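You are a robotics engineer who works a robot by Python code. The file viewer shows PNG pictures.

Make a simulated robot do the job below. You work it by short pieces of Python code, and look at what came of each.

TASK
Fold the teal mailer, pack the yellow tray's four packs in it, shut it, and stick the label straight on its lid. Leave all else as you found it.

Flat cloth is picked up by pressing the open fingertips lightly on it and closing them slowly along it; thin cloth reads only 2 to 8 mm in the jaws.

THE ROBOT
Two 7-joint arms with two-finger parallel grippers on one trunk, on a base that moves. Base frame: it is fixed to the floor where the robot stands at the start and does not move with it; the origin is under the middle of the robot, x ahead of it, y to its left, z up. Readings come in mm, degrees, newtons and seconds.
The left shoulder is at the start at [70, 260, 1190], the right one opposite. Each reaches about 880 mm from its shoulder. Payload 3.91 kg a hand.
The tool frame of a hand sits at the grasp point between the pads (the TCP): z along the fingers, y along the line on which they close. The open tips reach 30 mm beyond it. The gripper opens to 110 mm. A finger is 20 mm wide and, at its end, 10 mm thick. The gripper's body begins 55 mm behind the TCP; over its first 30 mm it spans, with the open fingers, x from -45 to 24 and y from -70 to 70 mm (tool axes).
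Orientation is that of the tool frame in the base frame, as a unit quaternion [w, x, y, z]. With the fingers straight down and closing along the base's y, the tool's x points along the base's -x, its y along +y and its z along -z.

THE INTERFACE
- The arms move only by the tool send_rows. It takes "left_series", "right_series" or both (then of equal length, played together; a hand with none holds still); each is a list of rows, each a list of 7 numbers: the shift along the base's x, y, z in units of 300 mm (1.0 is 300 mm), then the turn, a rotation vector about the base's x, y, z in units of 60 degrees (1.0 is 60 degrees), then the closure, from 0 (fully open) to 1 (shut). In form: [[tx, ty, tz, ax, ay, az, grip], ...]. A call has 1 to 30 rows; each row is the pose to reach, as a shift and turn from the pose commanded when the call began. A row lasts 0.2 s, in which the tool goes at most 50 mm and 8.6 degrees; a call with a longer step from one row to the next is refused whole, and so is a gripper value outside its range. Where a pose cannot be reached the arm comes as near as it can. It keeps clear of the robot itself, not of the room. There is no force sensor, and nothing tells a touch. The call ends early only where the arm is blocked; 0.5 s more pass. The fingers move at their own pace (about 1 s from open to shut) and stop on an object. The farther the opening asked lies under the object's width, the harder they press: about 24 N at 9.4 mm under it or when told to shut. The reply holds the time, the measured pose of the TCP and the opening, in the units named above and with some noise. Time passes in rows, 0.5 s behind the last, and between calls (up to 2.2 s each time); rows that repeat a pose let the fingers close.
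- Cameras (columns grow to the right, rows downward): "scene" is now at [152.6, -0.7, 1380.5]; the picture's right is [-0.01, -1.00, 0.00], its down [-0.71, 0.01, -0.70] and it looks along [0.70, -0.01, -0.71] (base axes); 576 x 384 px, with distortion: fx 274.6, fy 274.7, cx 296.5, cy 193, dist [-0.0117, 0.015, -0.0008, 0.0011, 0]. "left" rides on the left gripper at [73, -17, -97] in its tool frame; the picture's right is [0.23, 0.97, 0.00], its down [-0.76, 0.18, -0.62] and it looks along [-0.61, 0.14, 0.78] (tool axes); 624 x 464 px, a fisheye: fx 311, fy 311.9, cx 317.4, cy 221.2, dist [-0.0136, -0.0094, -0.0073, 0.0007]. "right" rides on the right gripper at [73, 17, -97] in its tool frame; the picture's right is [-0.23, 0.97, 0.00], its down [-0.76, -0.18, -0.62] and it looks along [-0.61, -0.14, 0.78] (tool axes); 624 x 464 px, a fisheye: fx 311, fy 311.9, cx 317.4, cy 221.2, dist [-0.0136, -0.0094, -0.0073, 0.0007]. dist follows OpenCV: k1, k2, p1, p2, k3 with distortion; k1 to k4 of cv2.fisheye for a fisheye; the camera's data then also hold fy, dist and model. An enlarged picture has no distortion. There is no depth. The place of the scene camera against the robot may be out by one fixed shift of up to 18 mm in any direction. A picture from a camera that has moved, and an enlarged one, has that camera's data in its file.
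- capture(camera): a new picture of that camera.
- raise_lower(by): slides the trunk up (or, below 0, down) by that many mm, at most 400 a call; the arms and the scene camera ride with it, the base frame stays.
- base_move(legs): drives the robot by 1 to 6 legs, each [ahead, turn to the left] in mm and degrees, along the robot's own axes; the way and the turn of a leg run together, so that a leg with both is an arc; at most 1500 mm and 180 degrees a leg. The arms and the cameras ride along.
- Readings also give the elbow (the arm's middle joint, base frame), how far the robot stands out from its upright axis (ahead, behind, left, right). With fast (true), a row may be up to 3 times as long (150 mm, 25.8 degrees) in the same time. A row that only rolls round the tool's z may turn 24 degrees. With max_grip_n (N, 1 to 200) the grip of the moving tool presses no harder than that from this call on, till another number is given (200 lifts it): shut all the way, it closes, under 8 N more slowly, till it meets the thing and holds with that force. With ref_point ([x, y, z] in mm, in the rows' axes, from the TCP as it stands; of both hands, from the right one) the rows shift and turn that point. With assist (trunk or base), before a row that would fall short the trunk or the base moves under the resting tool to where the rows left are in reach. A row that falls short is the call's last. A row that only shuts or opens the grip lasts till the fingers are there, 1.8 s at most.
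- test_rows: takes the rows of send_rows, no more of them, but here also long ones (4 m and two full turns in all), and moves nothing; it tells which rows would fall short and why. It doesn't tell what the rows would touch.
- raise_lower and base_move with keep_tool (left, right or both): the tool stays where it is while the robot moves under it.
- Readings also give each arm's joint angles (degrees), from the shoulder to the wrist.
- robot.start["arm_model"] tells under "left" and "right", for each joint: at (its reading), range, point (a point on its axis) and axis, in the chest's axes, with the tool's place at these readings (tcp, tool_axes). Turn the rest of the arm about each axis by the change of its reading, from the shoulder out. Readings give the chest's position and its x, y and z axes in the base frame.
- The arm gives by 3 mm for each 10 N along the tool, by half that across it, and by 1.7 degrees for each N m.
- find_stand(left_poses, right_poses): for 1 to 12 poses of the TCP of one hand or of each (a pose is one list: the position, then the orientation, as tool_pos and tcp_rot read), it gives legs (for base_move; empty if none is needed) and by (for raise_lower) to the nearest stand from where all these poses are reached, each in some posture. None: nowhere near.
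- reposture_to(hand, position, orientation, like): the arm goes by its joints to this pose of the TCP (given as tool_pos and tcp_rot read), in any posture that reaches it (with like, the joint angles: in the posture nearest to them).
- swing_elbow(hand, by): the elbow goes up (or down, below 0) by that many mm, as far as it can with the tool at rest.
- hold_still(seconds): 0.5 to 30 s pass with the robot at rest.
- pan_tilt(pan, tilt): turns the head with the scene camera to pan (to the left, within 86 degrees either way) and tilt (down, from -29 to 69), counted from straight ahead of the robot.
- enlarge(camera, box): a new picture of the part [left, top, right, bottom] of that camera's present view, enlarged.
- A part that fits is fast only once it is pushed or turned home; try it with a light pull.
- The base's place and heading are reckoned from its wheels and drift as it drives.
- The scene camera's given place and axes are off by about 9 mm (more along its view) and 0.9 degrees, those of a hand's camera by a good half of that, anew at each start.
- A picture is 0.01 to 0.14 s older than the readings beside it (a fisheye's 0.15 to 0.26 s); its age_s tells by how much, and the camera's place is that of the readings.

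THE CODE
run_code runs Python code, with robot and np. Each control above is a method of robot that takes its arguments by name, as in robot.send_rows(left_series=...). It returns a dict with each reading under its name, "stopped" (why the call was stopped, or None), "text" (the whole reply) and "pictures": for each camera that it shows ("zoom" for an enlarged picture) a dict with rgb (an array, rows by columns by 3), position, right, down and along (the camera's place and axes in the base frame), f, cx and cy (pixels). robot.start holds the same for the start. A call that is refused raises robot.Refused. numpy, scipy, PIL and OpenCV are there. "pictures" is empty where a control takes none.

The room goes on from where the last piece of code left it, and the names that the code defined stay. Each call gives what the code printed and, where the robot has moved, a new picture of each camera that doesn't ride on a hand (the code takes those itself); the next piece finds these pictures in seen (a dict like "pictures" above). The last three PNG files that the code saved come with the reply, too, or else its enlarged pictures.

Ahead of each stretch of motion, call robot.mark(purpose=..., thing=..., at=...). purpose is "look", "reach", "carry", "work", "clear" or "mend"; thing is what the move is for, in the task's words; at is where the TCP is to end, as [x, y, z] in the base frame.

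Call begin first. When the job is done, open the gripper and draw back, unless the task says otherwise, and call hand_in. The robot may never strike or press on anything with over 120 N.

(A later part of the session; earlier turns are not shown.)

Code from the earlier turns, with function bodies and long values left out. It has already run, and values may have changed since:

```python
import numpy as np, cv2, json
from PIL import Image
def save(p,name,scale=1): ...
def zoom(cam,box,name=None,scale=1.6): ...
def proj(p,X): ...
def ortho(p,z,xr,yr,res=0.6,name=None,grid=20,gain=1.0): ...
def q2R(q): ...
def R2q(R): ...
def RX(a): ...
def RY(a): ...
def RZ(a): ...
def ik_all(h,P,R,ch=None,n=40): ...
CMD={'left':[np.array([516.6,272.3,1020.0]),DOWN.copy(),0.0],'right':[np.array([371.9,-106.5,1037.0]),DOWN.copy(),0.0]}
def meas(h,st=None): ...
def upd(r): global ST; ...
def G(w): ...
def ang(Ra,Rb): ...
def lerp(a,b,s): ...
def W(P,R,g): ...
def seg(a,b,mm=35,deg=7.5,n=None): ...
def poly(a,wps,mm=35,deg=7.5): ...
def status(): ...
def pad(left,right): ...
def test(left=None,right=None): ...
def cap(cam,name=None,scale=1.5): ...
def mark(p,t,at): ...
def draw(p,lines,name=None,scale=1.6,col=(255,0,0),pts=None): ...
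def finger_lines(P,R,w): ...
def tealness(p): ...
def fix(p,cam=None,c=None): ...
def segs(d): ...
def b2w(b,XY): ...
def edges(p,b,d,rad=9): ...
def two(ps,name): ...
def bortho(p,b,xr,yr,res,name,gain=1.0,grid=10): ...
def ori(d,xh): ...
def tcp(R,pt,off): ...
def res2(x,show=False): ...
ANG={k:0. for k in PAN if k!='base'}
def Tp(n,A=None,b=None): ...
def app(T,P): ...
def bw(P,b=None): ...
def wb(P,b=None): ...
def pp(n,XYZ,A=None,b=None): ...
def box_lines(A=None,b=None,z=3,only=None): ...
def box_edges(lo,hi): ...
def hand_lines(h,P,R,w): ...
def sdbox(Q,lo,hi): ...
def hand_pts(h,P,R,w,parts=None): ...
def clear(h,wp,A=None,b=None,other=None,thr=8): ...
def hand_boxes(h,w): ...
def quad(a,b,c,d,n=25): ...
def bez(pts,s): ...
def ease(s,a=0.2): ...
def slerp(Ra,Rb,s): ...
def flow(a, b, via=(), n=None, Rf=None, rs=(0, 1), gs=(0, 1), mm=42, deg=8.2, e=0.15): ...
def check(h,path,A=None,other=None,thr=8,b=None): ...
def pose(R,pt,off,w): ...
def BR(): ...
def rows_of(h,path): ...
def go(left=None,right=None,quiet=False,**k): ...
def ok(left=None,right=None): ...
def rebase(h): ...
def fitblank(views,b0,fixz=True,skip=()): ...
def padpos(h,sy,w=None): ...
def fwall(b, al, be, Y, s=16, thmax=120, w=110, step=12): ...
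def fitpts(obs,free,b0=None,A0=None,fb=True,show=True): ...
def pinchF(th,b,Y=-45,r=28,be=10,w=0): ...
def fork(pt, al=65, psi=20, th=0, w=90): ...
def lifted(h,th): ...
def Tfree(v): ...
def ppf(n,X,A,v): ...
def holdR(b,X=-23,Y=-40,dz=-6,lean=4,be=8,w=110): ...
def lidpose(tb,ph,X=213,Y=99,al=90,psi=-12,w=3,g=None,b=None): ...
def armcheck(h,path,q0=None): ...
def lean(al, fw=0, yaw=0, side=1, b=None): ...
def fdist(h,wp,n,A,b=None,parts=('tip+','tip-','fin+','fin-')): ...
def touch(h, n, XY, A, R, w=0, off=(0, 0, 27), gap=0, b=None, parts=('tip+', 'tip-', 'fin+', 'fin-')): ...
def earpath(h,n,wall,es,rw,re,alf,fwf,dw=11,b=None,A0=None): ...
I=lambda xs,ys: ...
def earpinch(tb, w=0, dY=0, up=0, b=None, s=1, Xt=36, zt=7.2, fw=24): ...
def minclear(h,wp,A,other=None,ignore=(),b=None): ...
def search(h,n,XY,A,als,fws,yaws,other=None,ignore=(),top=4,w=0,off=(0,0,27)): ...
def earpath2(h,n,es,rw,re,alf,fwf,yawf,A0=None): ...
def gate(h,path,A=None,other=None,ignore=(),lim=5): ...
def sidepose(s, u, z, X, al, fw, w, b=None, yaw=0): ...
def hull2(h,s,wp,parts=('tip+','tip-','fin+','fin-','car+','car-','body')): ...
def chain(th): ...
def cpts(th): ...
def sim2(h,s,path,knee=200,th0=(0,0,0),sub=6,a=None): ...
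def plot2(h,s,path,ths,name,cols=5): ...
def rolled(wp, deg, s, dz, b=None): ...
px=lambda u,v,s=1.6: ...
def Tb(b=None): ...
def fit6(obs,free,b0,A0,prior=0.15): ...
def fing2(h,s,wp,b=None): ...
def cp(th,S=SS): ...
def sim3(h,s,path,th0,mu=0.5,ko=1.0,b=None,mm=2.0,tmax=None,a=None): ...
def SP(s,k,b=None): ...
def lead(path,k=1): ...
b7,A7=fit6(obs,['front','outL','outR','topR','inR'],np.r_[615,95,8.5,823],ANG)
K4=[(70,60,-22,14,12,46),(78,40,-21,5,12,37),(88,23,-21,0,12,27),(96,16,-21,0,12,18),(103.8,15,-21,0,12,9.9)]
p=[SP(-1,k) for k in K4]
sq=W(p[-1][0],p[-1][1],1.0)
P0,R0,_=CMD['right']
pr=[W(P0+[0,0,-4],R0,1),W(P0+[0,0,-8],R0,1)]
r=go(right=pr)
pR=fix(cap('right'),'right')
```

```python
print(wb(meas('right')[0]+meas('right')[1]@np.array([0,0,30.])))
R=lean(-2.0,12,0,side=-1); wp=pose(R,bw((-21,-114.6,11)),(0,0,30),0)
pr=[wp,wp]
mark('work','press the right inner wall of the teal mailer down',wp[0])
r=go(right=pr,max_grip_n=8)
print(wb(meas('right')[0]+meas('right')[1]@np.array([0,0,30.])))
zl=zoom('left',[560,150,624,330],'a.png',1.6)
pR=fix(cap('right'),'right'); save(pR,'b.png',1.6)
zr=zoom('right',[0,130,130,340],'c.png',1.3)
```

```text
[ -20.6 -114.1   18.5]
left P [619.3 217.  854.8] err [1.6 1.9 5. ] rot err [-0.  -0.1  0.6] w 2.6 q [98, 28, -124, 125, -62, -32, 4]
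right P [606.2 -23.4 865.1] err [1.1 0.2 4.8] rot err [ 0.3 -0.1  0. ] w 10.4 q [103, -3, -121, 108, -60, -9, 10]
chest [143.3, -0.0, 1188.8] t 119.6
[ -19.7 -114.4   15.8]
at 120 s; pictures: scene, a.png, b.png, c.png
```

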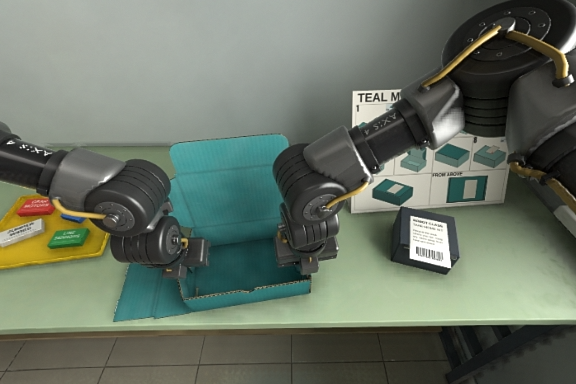

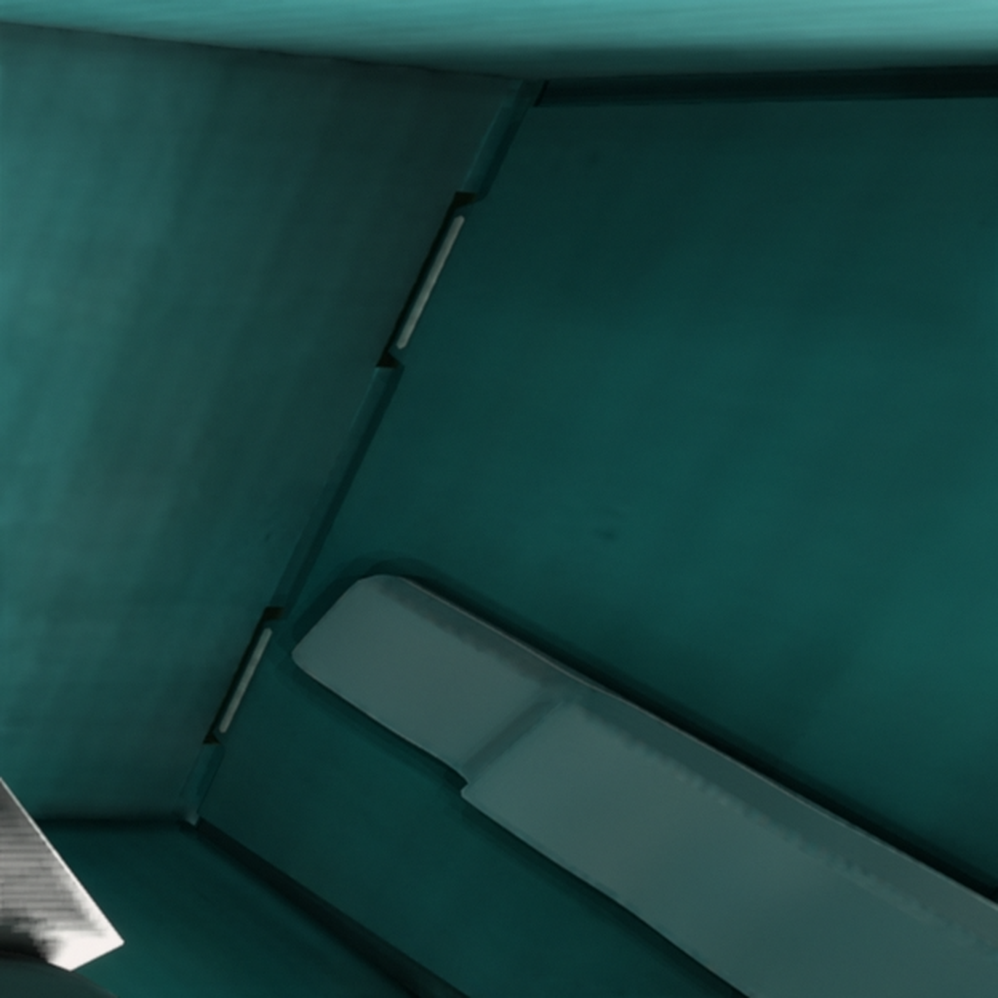

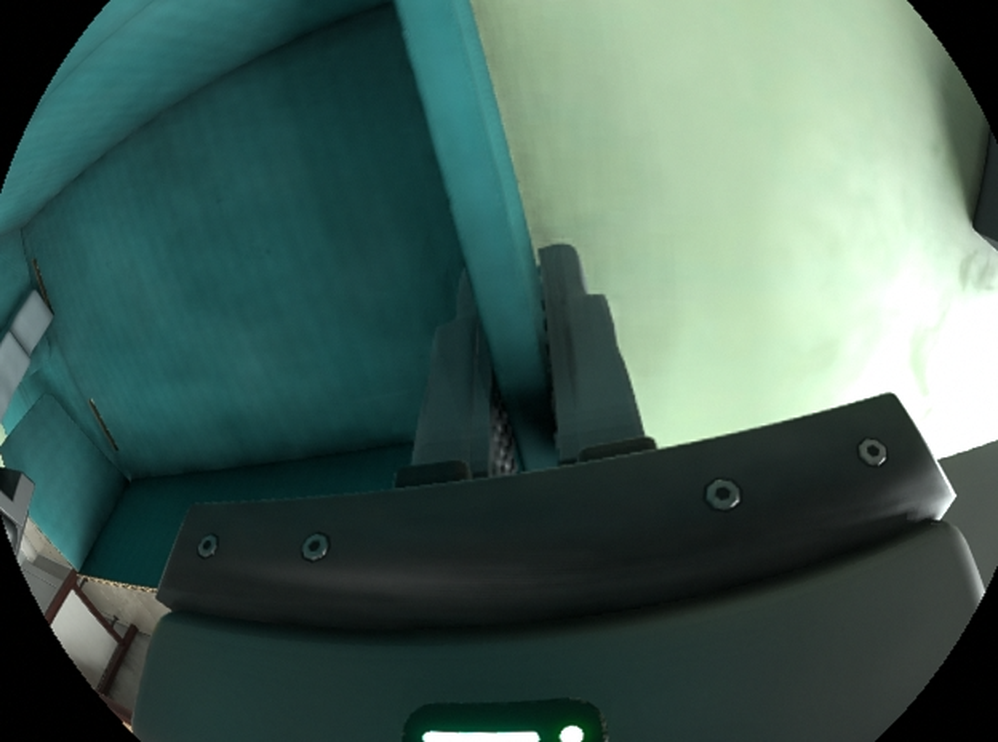

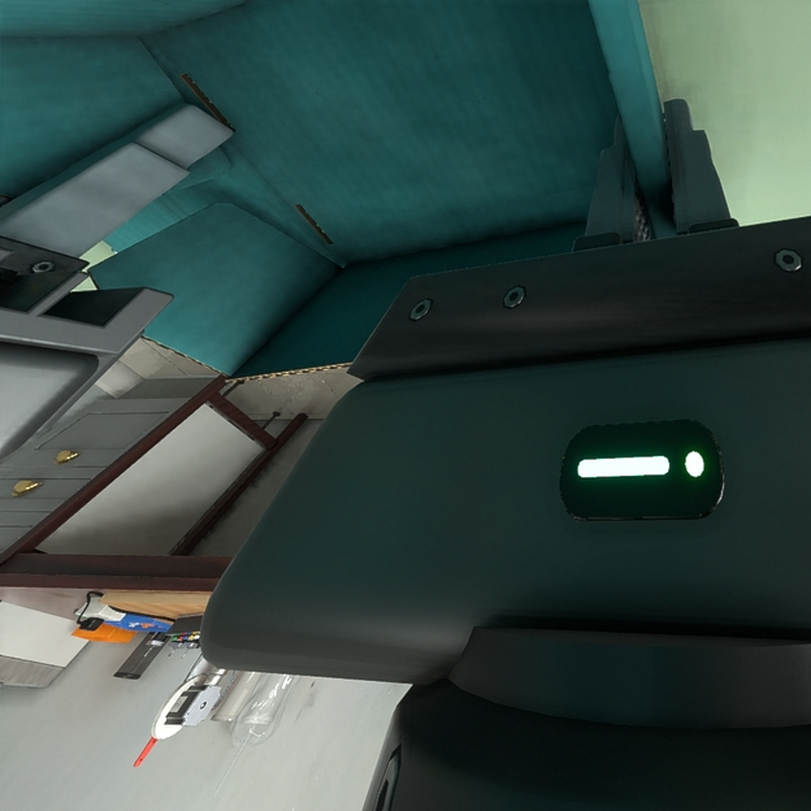

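```python
zt=fix(zoom('left',[40,120,100,185],'a.png',1.3),'left')
o=ortho(zt,823,(600,680),(330,380),res=0.1,grid=5); Image.fromarray(o).save('b.png')
zl=fix(zoom('left',[580,165,624,225]),'left')
L=[]
for tp in (90,67):
    A=dict(ANG,topR=tp,inR=180-tp)
    print(tp,proj(zl,pp('inR',[(25,-265,0),(56,-265,0),(25,-268,0),(56,-268,0)],A)).round(1).tolist())
print(proj(zl,bw([(25,-109,3),(56,-109,3),(25,-113.5,3),(56,-113.5,3)])).round(1).tolist())
print(proj(zl,bw([(40,-109,3),(40,-110,3),(40,-109,4),(41,-109,3)])).round(1).tolist(), wb(zl['position']))
im=np.clip(np.asarray(zl['rgb']).astype(float)*3,0,255).astype(np.uint8); Image.fromarray(im).resize((998,998),Image.LANCZOS).save('c.png'); print(im.shape)
```

```text
90 [[120.6, 469.6], [217.7, 251.9], [94.0, 464.1], [188.2, 249.8]]
67 [[146.8, 474.6], [246.7, 254.0], [119.5, 469.0], [216.3, 251.9]]
[[111.6, 467.8], [207.8, 251.2], [138.0, 469.6], [235.2, 253.8]]
[[157.0, 365.6], [163.0, 366.1], [166.4, 366.9], [160.1, 358.6]] [ 51.4 133.6 154.2]
(624, 624, 3)
at 120 s; pictures: a.png, b.png, c.png
```

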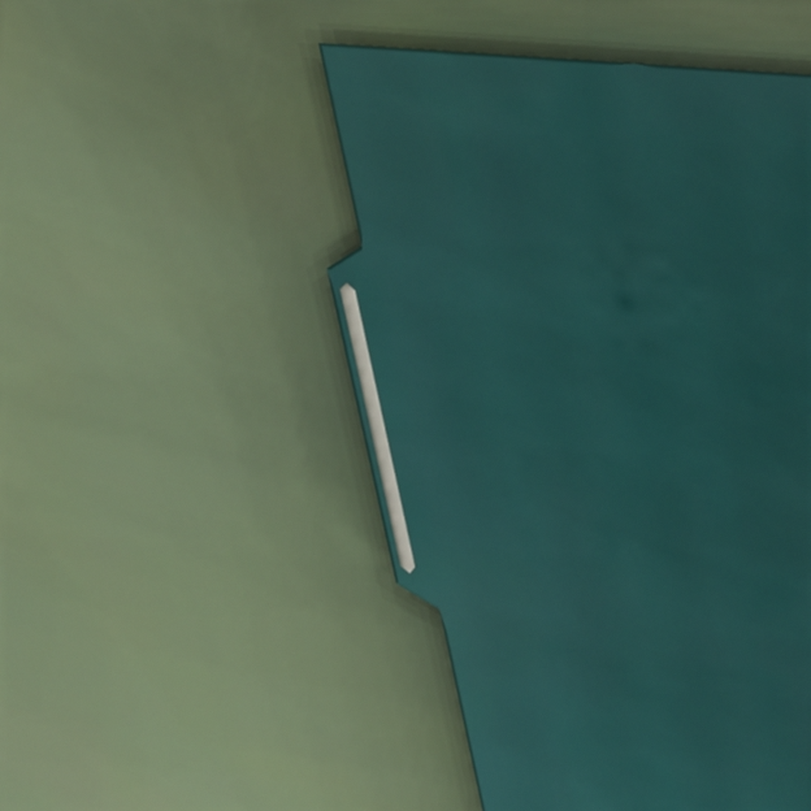

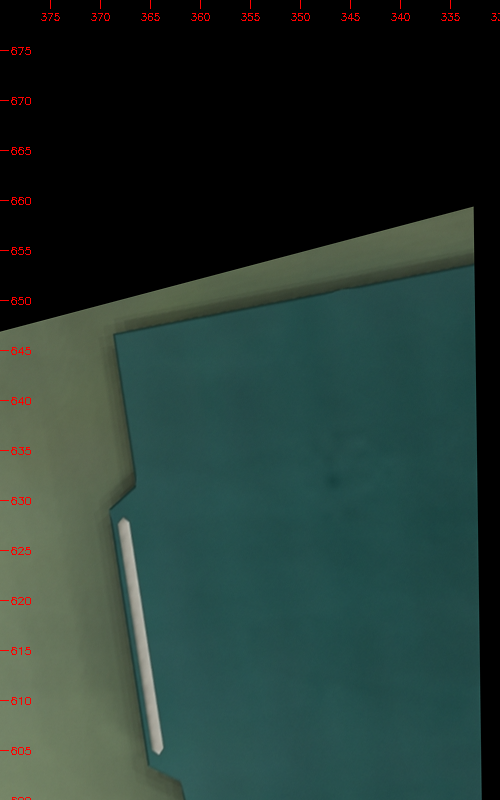

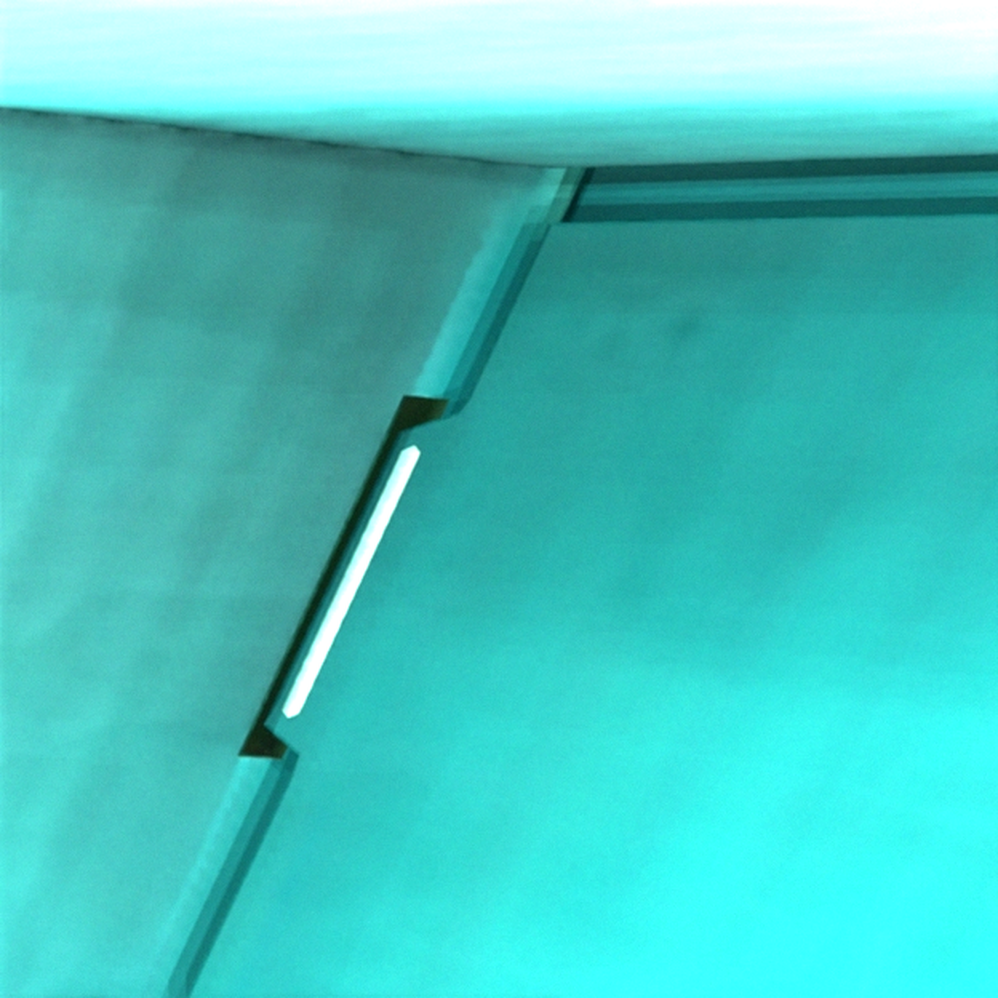

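```python
def wallpose(s,X,zt,fw,al=-1.5,u=114.3,w=0,b=None): return pose(lean(al,fw,0,side=s,b=b),bw((X,s*u,zt),b),(0,0,30),w)
pr=[wallpose(-1,-16,12,19),wallpose(-1,-11.5,12.5,25),wallpose(-1,-7,11,31),wallpose(-1,-7,5.5,31),wallpose(-1,-7,1.5,31)]
for wp in pr[2:3]: print(wb(wp[0]+wp[1]@np.array([-24,0,-55.])),wb(wp[0]+wp[1]@np.array([10,0,30.])),wb(wp[0]+wp[1]@np.array([-10,0,30.])))
armcheck('right',pr)
if ok(None,pr):
    mark('work','press the top of the right wall of the teal mailer down',pr[-1][0])
    r=go(right=pr,max_grip_n=6)
    P,R=meas('right'); print(wb(P+R@np.array([0,0,30.])),wb(P+R@np.array([-24,0,-55.])))
    zl=zoom('left',[560,150,624,330]); Image.fromarray(np.clip(np.asarray(zl['rgb'])*2.5,0,255).astype(np.uint8)).resize((900,900),Image.LANCZOS).save('a.png')
    pR=fix(cap('right'),'right'); save(pR,'b.png',1.6)
    z2=fix(zoom('scene',[230,190,360,320]),'scene'); draw(z2,box_lines(),'c.png')
```

```text
[ -71.3 -112.1   71.5] [   1.6 -114.3   16.2] [ -15.6 -114.3    5.8]
right arm lowest (952, 4, array([ 512.,  -32., 1010.])) {} q end [ 100.   -9. -127.  115.  -64.  -34.   25.]
every row is in reach
left P [619.3 217.4 854.9] err [1.6 2.3 5.1] rot err [-0.1 -0.   0.2] w 2.6 q [98, 28, -124, 125, -62, -32, 3]
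right P [609.  -22.8 859.2] err [-0.8  0.1 12. ] rot err [0.2 1.4 0. ] w 9.6 q [100, -7, -124, 115, -66, -32, 23]
chest [142.4, 0.5, 1190.1] t 121.0
[  -8.4 -113.9   13.1] [ -71.3 -112.2   75.1]
at 121 s; pictures: scene, a.png, b.png, c.png
```

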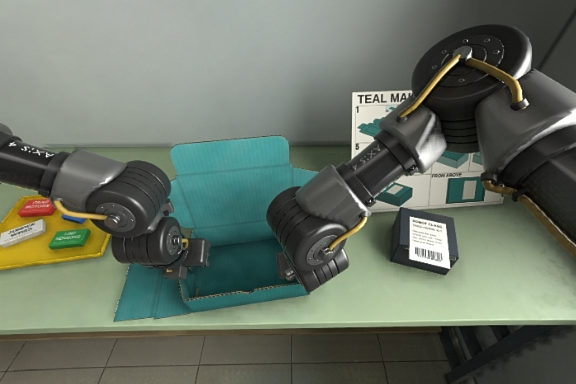

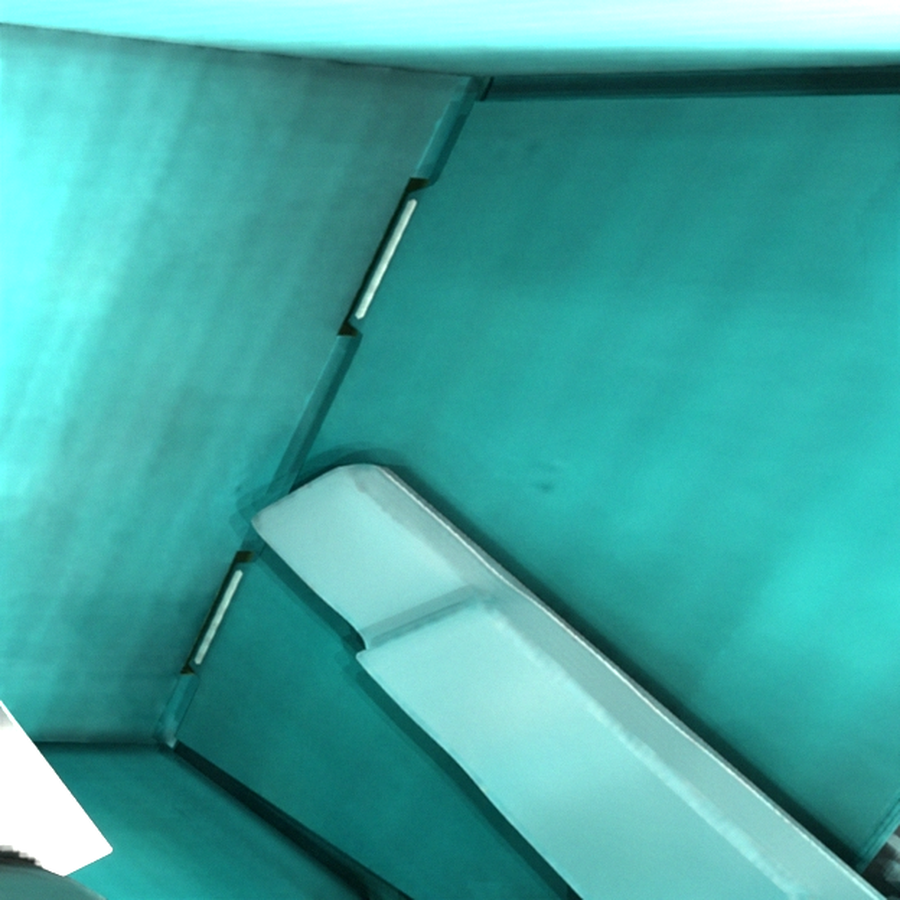

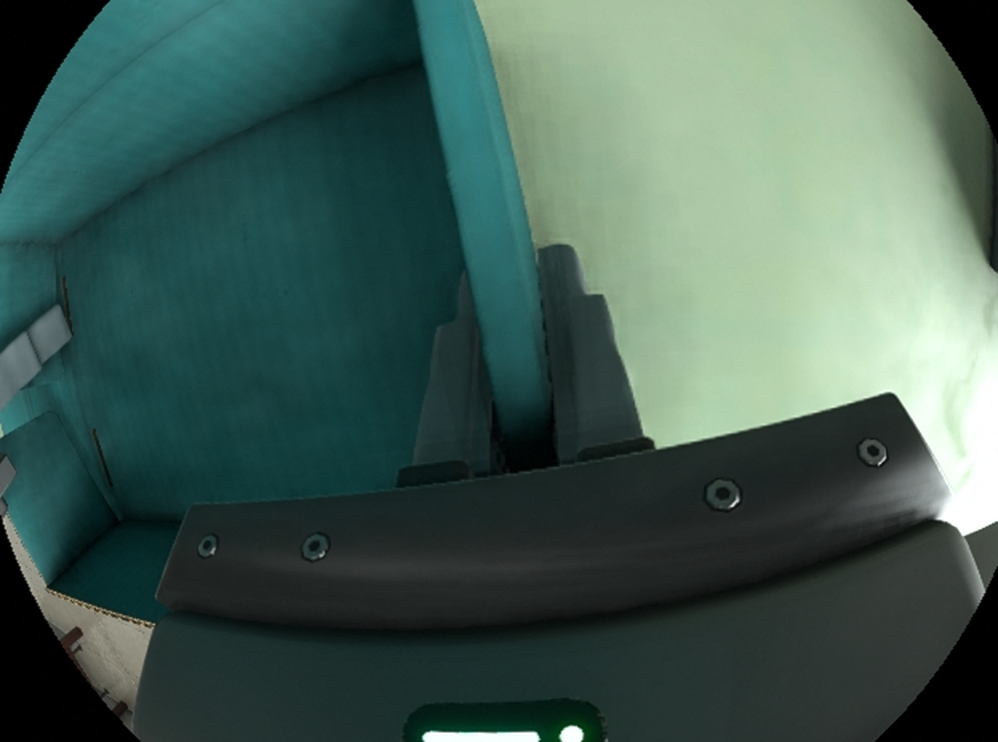

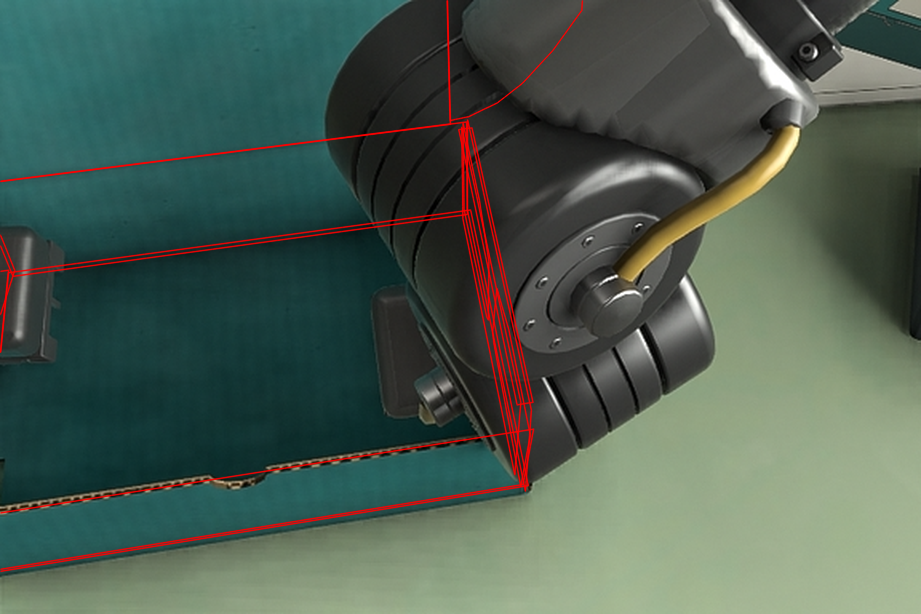

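```python
def br(p,name,g=2.0,size=950,lines=None):
    q=dict(p); q['rgb']=np.clip(np.asarray(p['rgb']).astype(float)*g,0,255).astype(np.uint8); s=size/q['rgb'].shape[1]; draw(q,lines or [],name,s); return s
zl=fix(zoom('left',[616,110,624,330]),'left'); br(zl,'a.png',2.0)
zr=fix(zoom('right',[170,0,370,8]),'right'); br(zr,'b.png',1.6)
zr2=fix(zoom('right',[290,220,370,300]),'right'); br(zr2,'c.png',3)
```

```text
at 121 s; pictures: a.png, b.png, c.png
```

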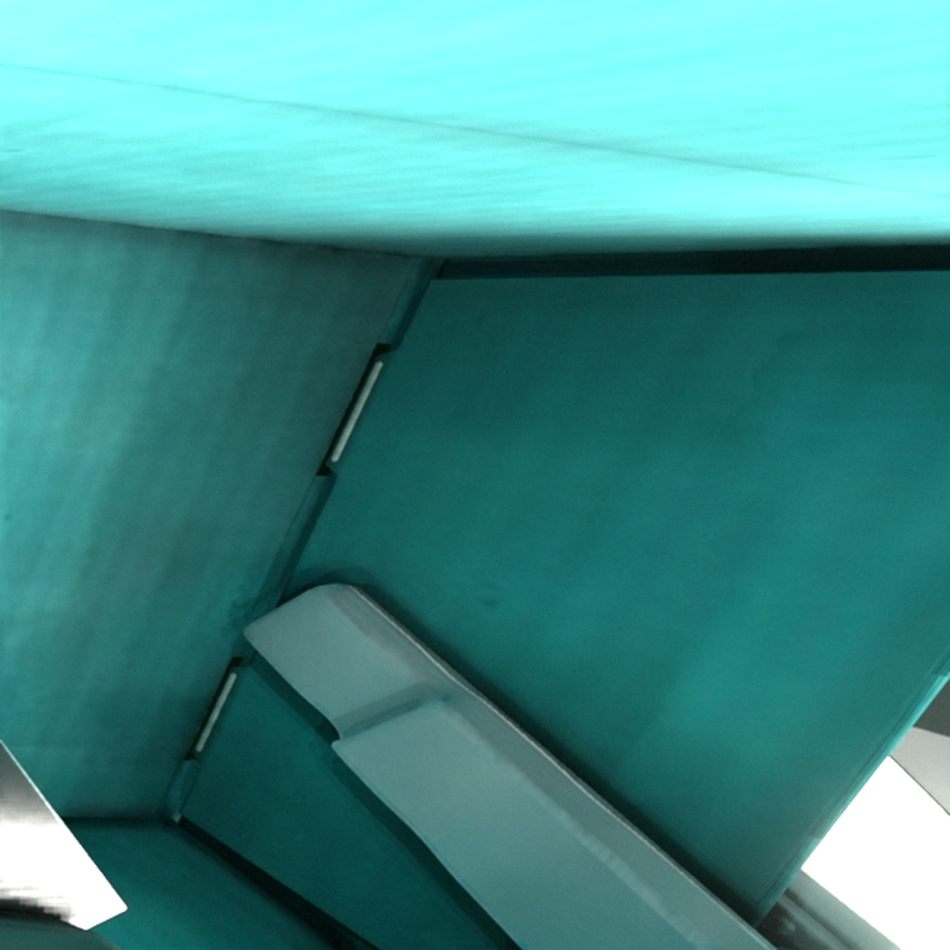

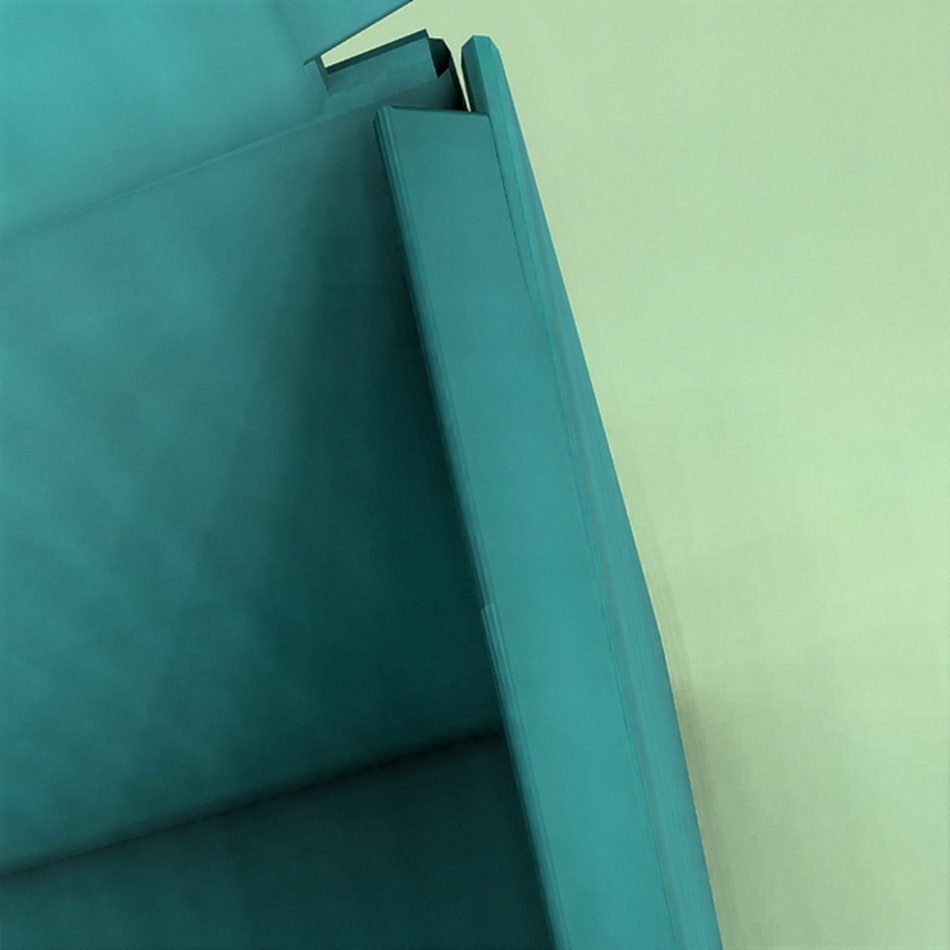

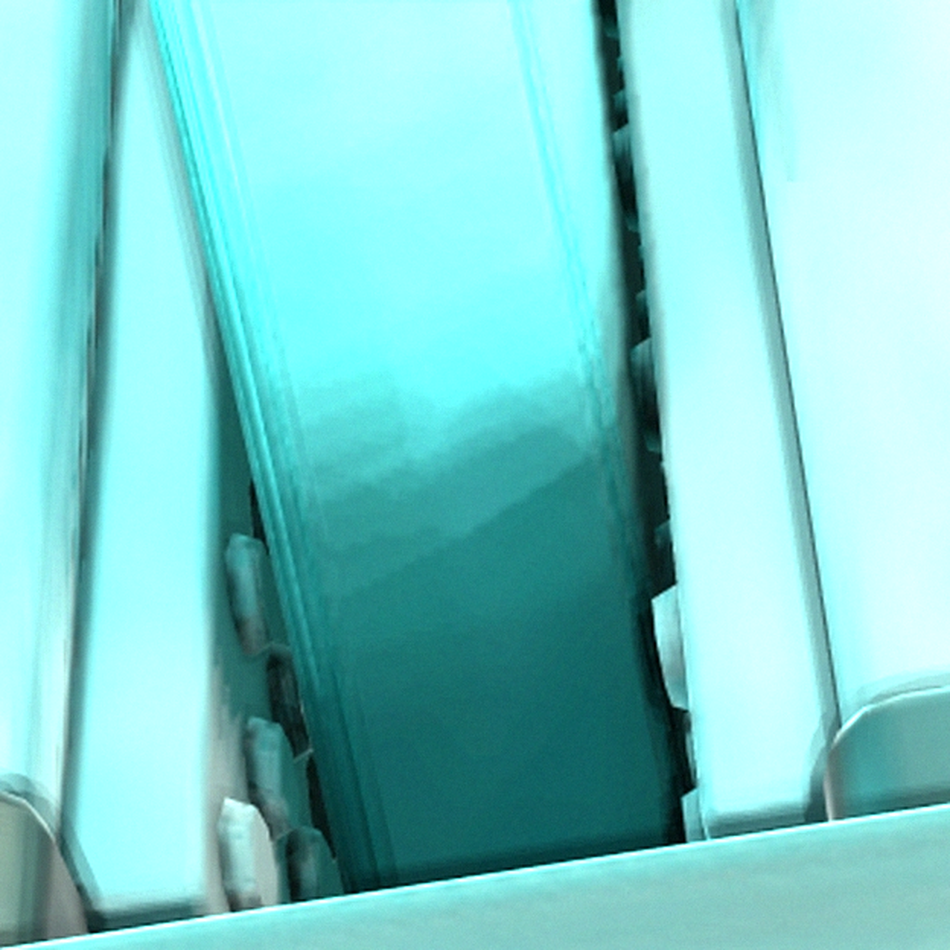

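```python
s=950/624
for tp in (90,75,60,45,30):
    A=dict(ANG,topR=tp,inR=180-tp)
    uv=proj(zr,pp('topR',[(73,-189,0),(73,-195.5,0)],A))*s; d=uv[0]-uv[1]; print(tp,uv.round(),round(np.degrees(np.arctan2(d[1],d[0])),1),np.linalg.norm(d).round())
print(np.degrees(np.arctan2(9,101)), wb(zr['position']))
br(zr,'a.png',1.6,lines=box_lines(only=('topR','outR','inR','back'),z=0))
zr3=fix(zoom('right',[255,0,315,4]),'right'); br(zr3,'b.png',1.6)
```

```text
90 [[486.  88.]
 [393. 123.]] -21.0 99.0
75 [[492.  86.]
 [392.  94.]] -4.2 100.0
60 [[498.  87.]
 [398.  64.]] 13.0 102.0
45 [[503.  89.]
 [411.  37.]] 29.8 106.0
30 [[508.  93.]
 [431.  14.]] 45.8 110.0
5.092115124498962 [  -7.9 -123.8  158.7]
at 121 s; pictures: a.png, b.png
```

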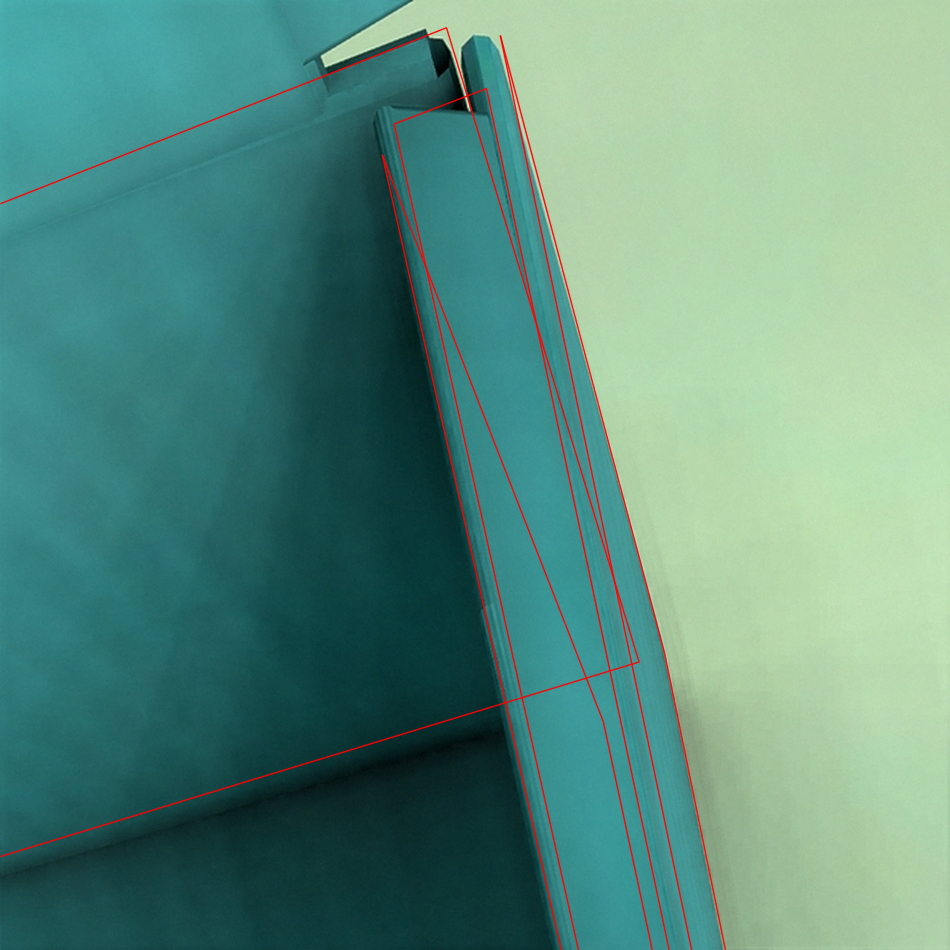

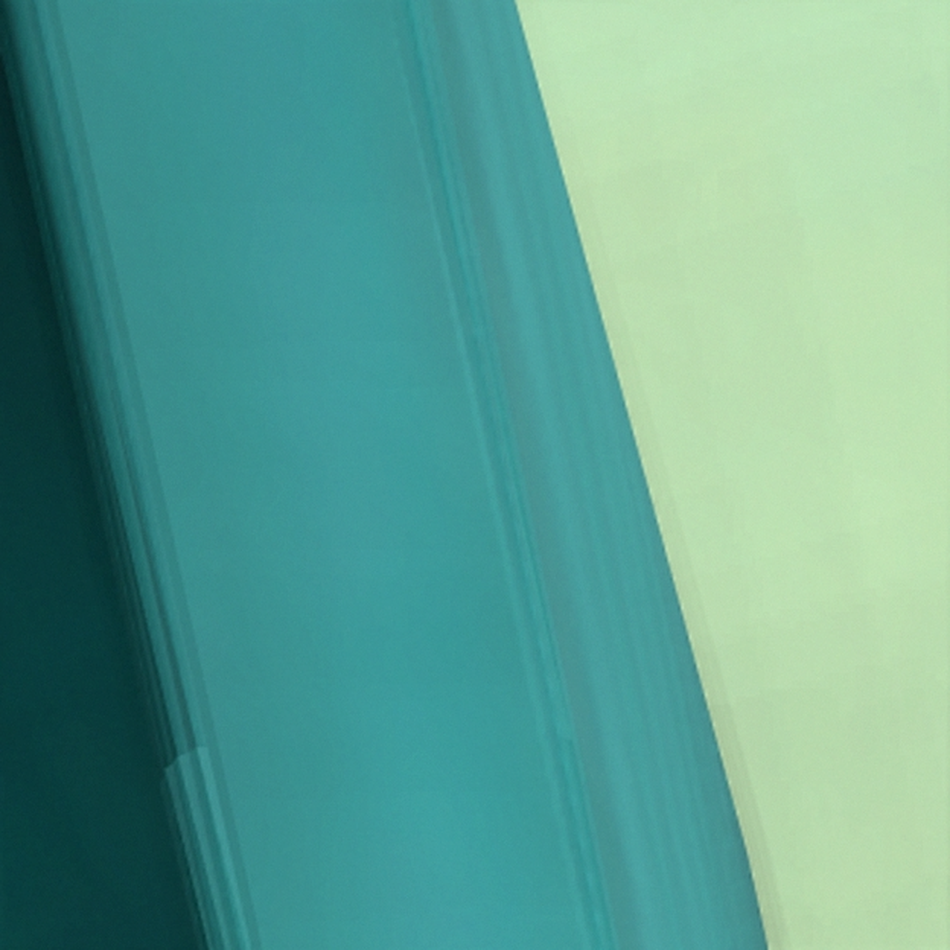

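```python
pr=[wallpose(-1,-7,12,31,al=-0.7,u=113.5,w=12),wallpose(-1,-7,19,31,al=0,u=112.5,w=19)]
mark('work','check that the right wall of the teal mailer holds',pr[-1][0])
r=go(right=pr)
P,R=meas('right'); print(wb(P+R@np.array([0,0,30.])))
zl=zoom('left',[560,150,624,330]); br(zl,'a.png',2.5)
zr=fix(zoom('right',[170,0,370,8]),'right'); br(zr,'b.png',1.6)
pR=fix(cap('right'),'right'); save(pR,'c.png',1.6)
```

```text
left P [619.3 217.4 854.9] err [1.6 2.3 5.1] rot err [-0.2 -0.   0.2] w 2.6 q [98, 28, -124, 125, -62, -32, 3]
right P [609.9 -21.8 866. ] err [0.3 0.1 1.3] rot err [ 0.3 -0.3  0.1] w 18.9 q [100, -6, -124, 117, -66, -35, 24]
chest [143.1, 0.5, 1190.6] t 122.9
[  -6.6 -112.3   20.4]
at 123 s; pictures: scene, a.png, b.png, c.png
```

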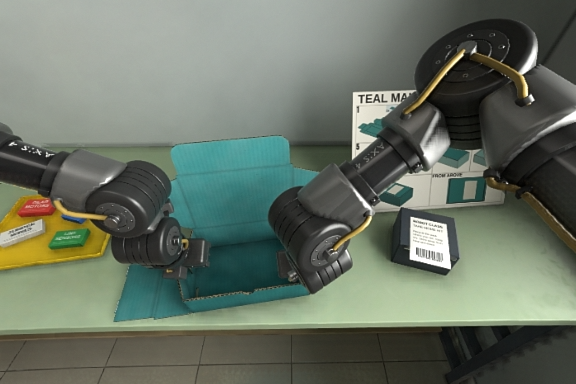

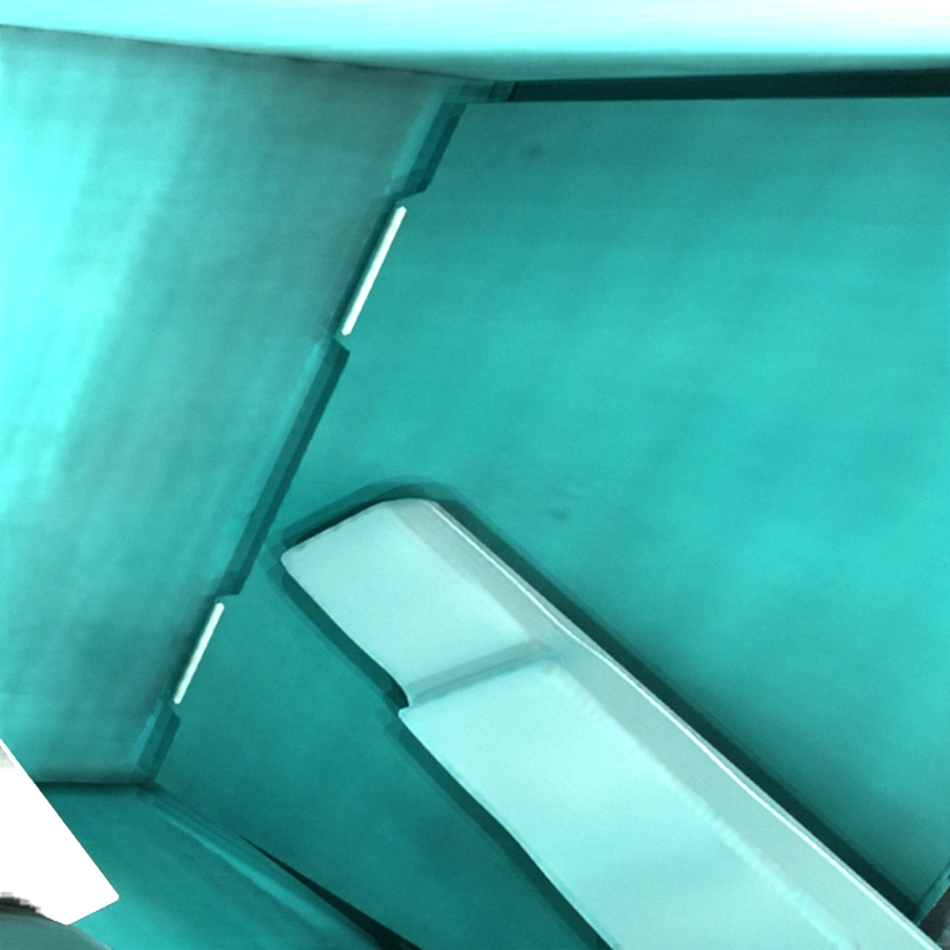

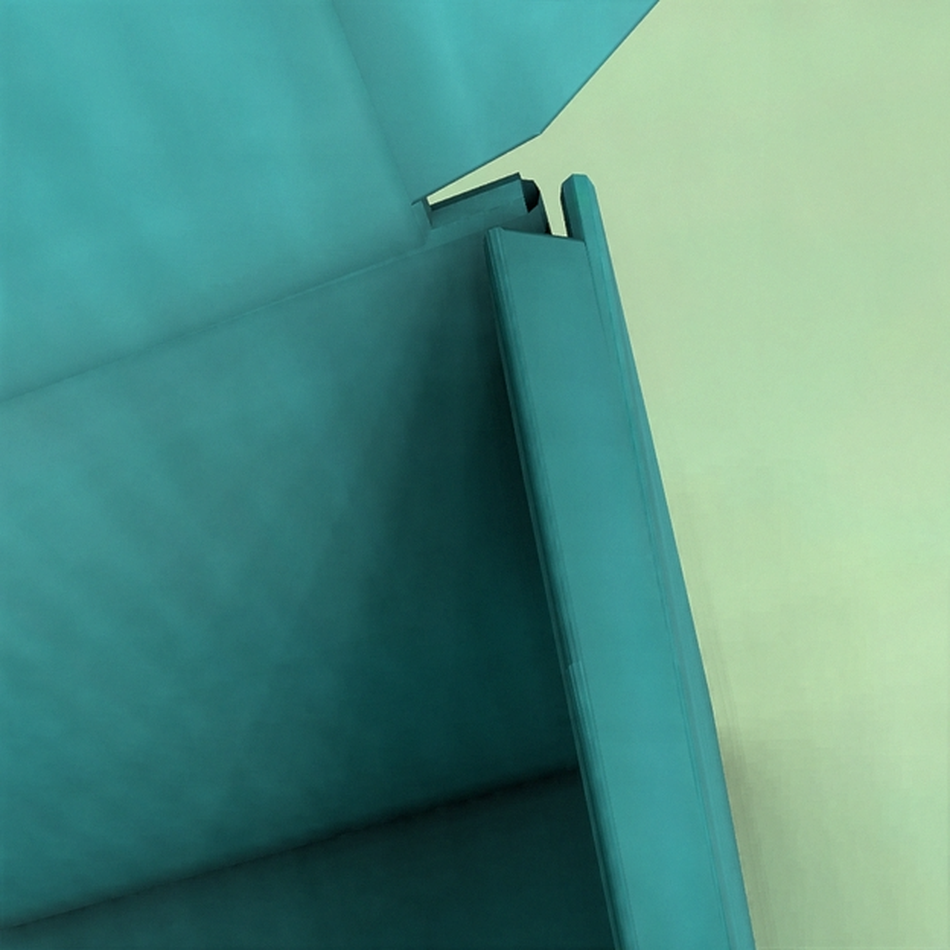

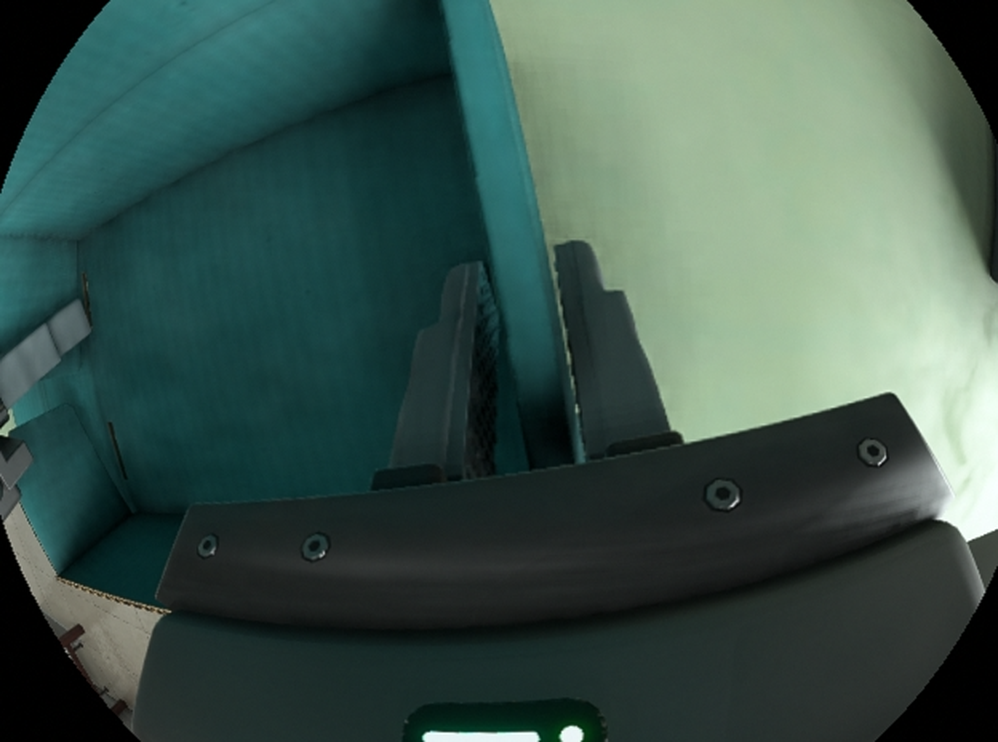

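```python
a=wallpose(-1,6,16,30,al=-0.5,u=113.3,w=14)
pr=[a,wallpose(-1,8,14,30,al=-0.5,u=113.8),wallpose(-1,8,13,30,al=-0.5,u=113.8),wallpose(-1,8,6,30.7,al=-0.5,u=113.8),wallpose(-1,8,-1,31.5,al=-0.5,u=113.8),wallpose(-1,8,-4,32,al=-0.5,u=113.8)]
if ok(None,pr):
    mark('mend','press the right inner wall of the teal mailer out and its top down',pr[-1][0])
    r=go(right=pr,max_grip_n=6)
    P,R=meas('right'); print(wb(P+R@np.array([0,0,30.])),wb(P+R@np.array([-24,0,-55.])))
    zl=zoom('left',[560,150,624,330]); br(zl,'a.png',2.5)
    zr=fix(zoom('right',[170,0,370,8]),'right'); br(zr,'b.png',1.6)
    pR=fix(cap('right'),'right'); save(pR,'c.png',1.6)
```

```text
every row is in reach
left P [620.3 216.2 854.1] err [2.6 1.1 4.3] rot err [-0.1 -0.1  0.7] w 2.6 q [98, 28, -124, 124, -62, -32, 4]
right P [622.8 -21.3 858.8] err [-1.4 -0.5 17.4] rot err [-0.4  3.6 -0.5] w 11.0 q [99, -4, -123, 112, -64, -30, 17]
chest [141.5, 0.9, 1190.8] t 124.5
[   4.9 -114.2   12.4] [ -56.6 -113.1   75.8]
at 126 s; pictures: scene, a.png, b.png, c.png
```

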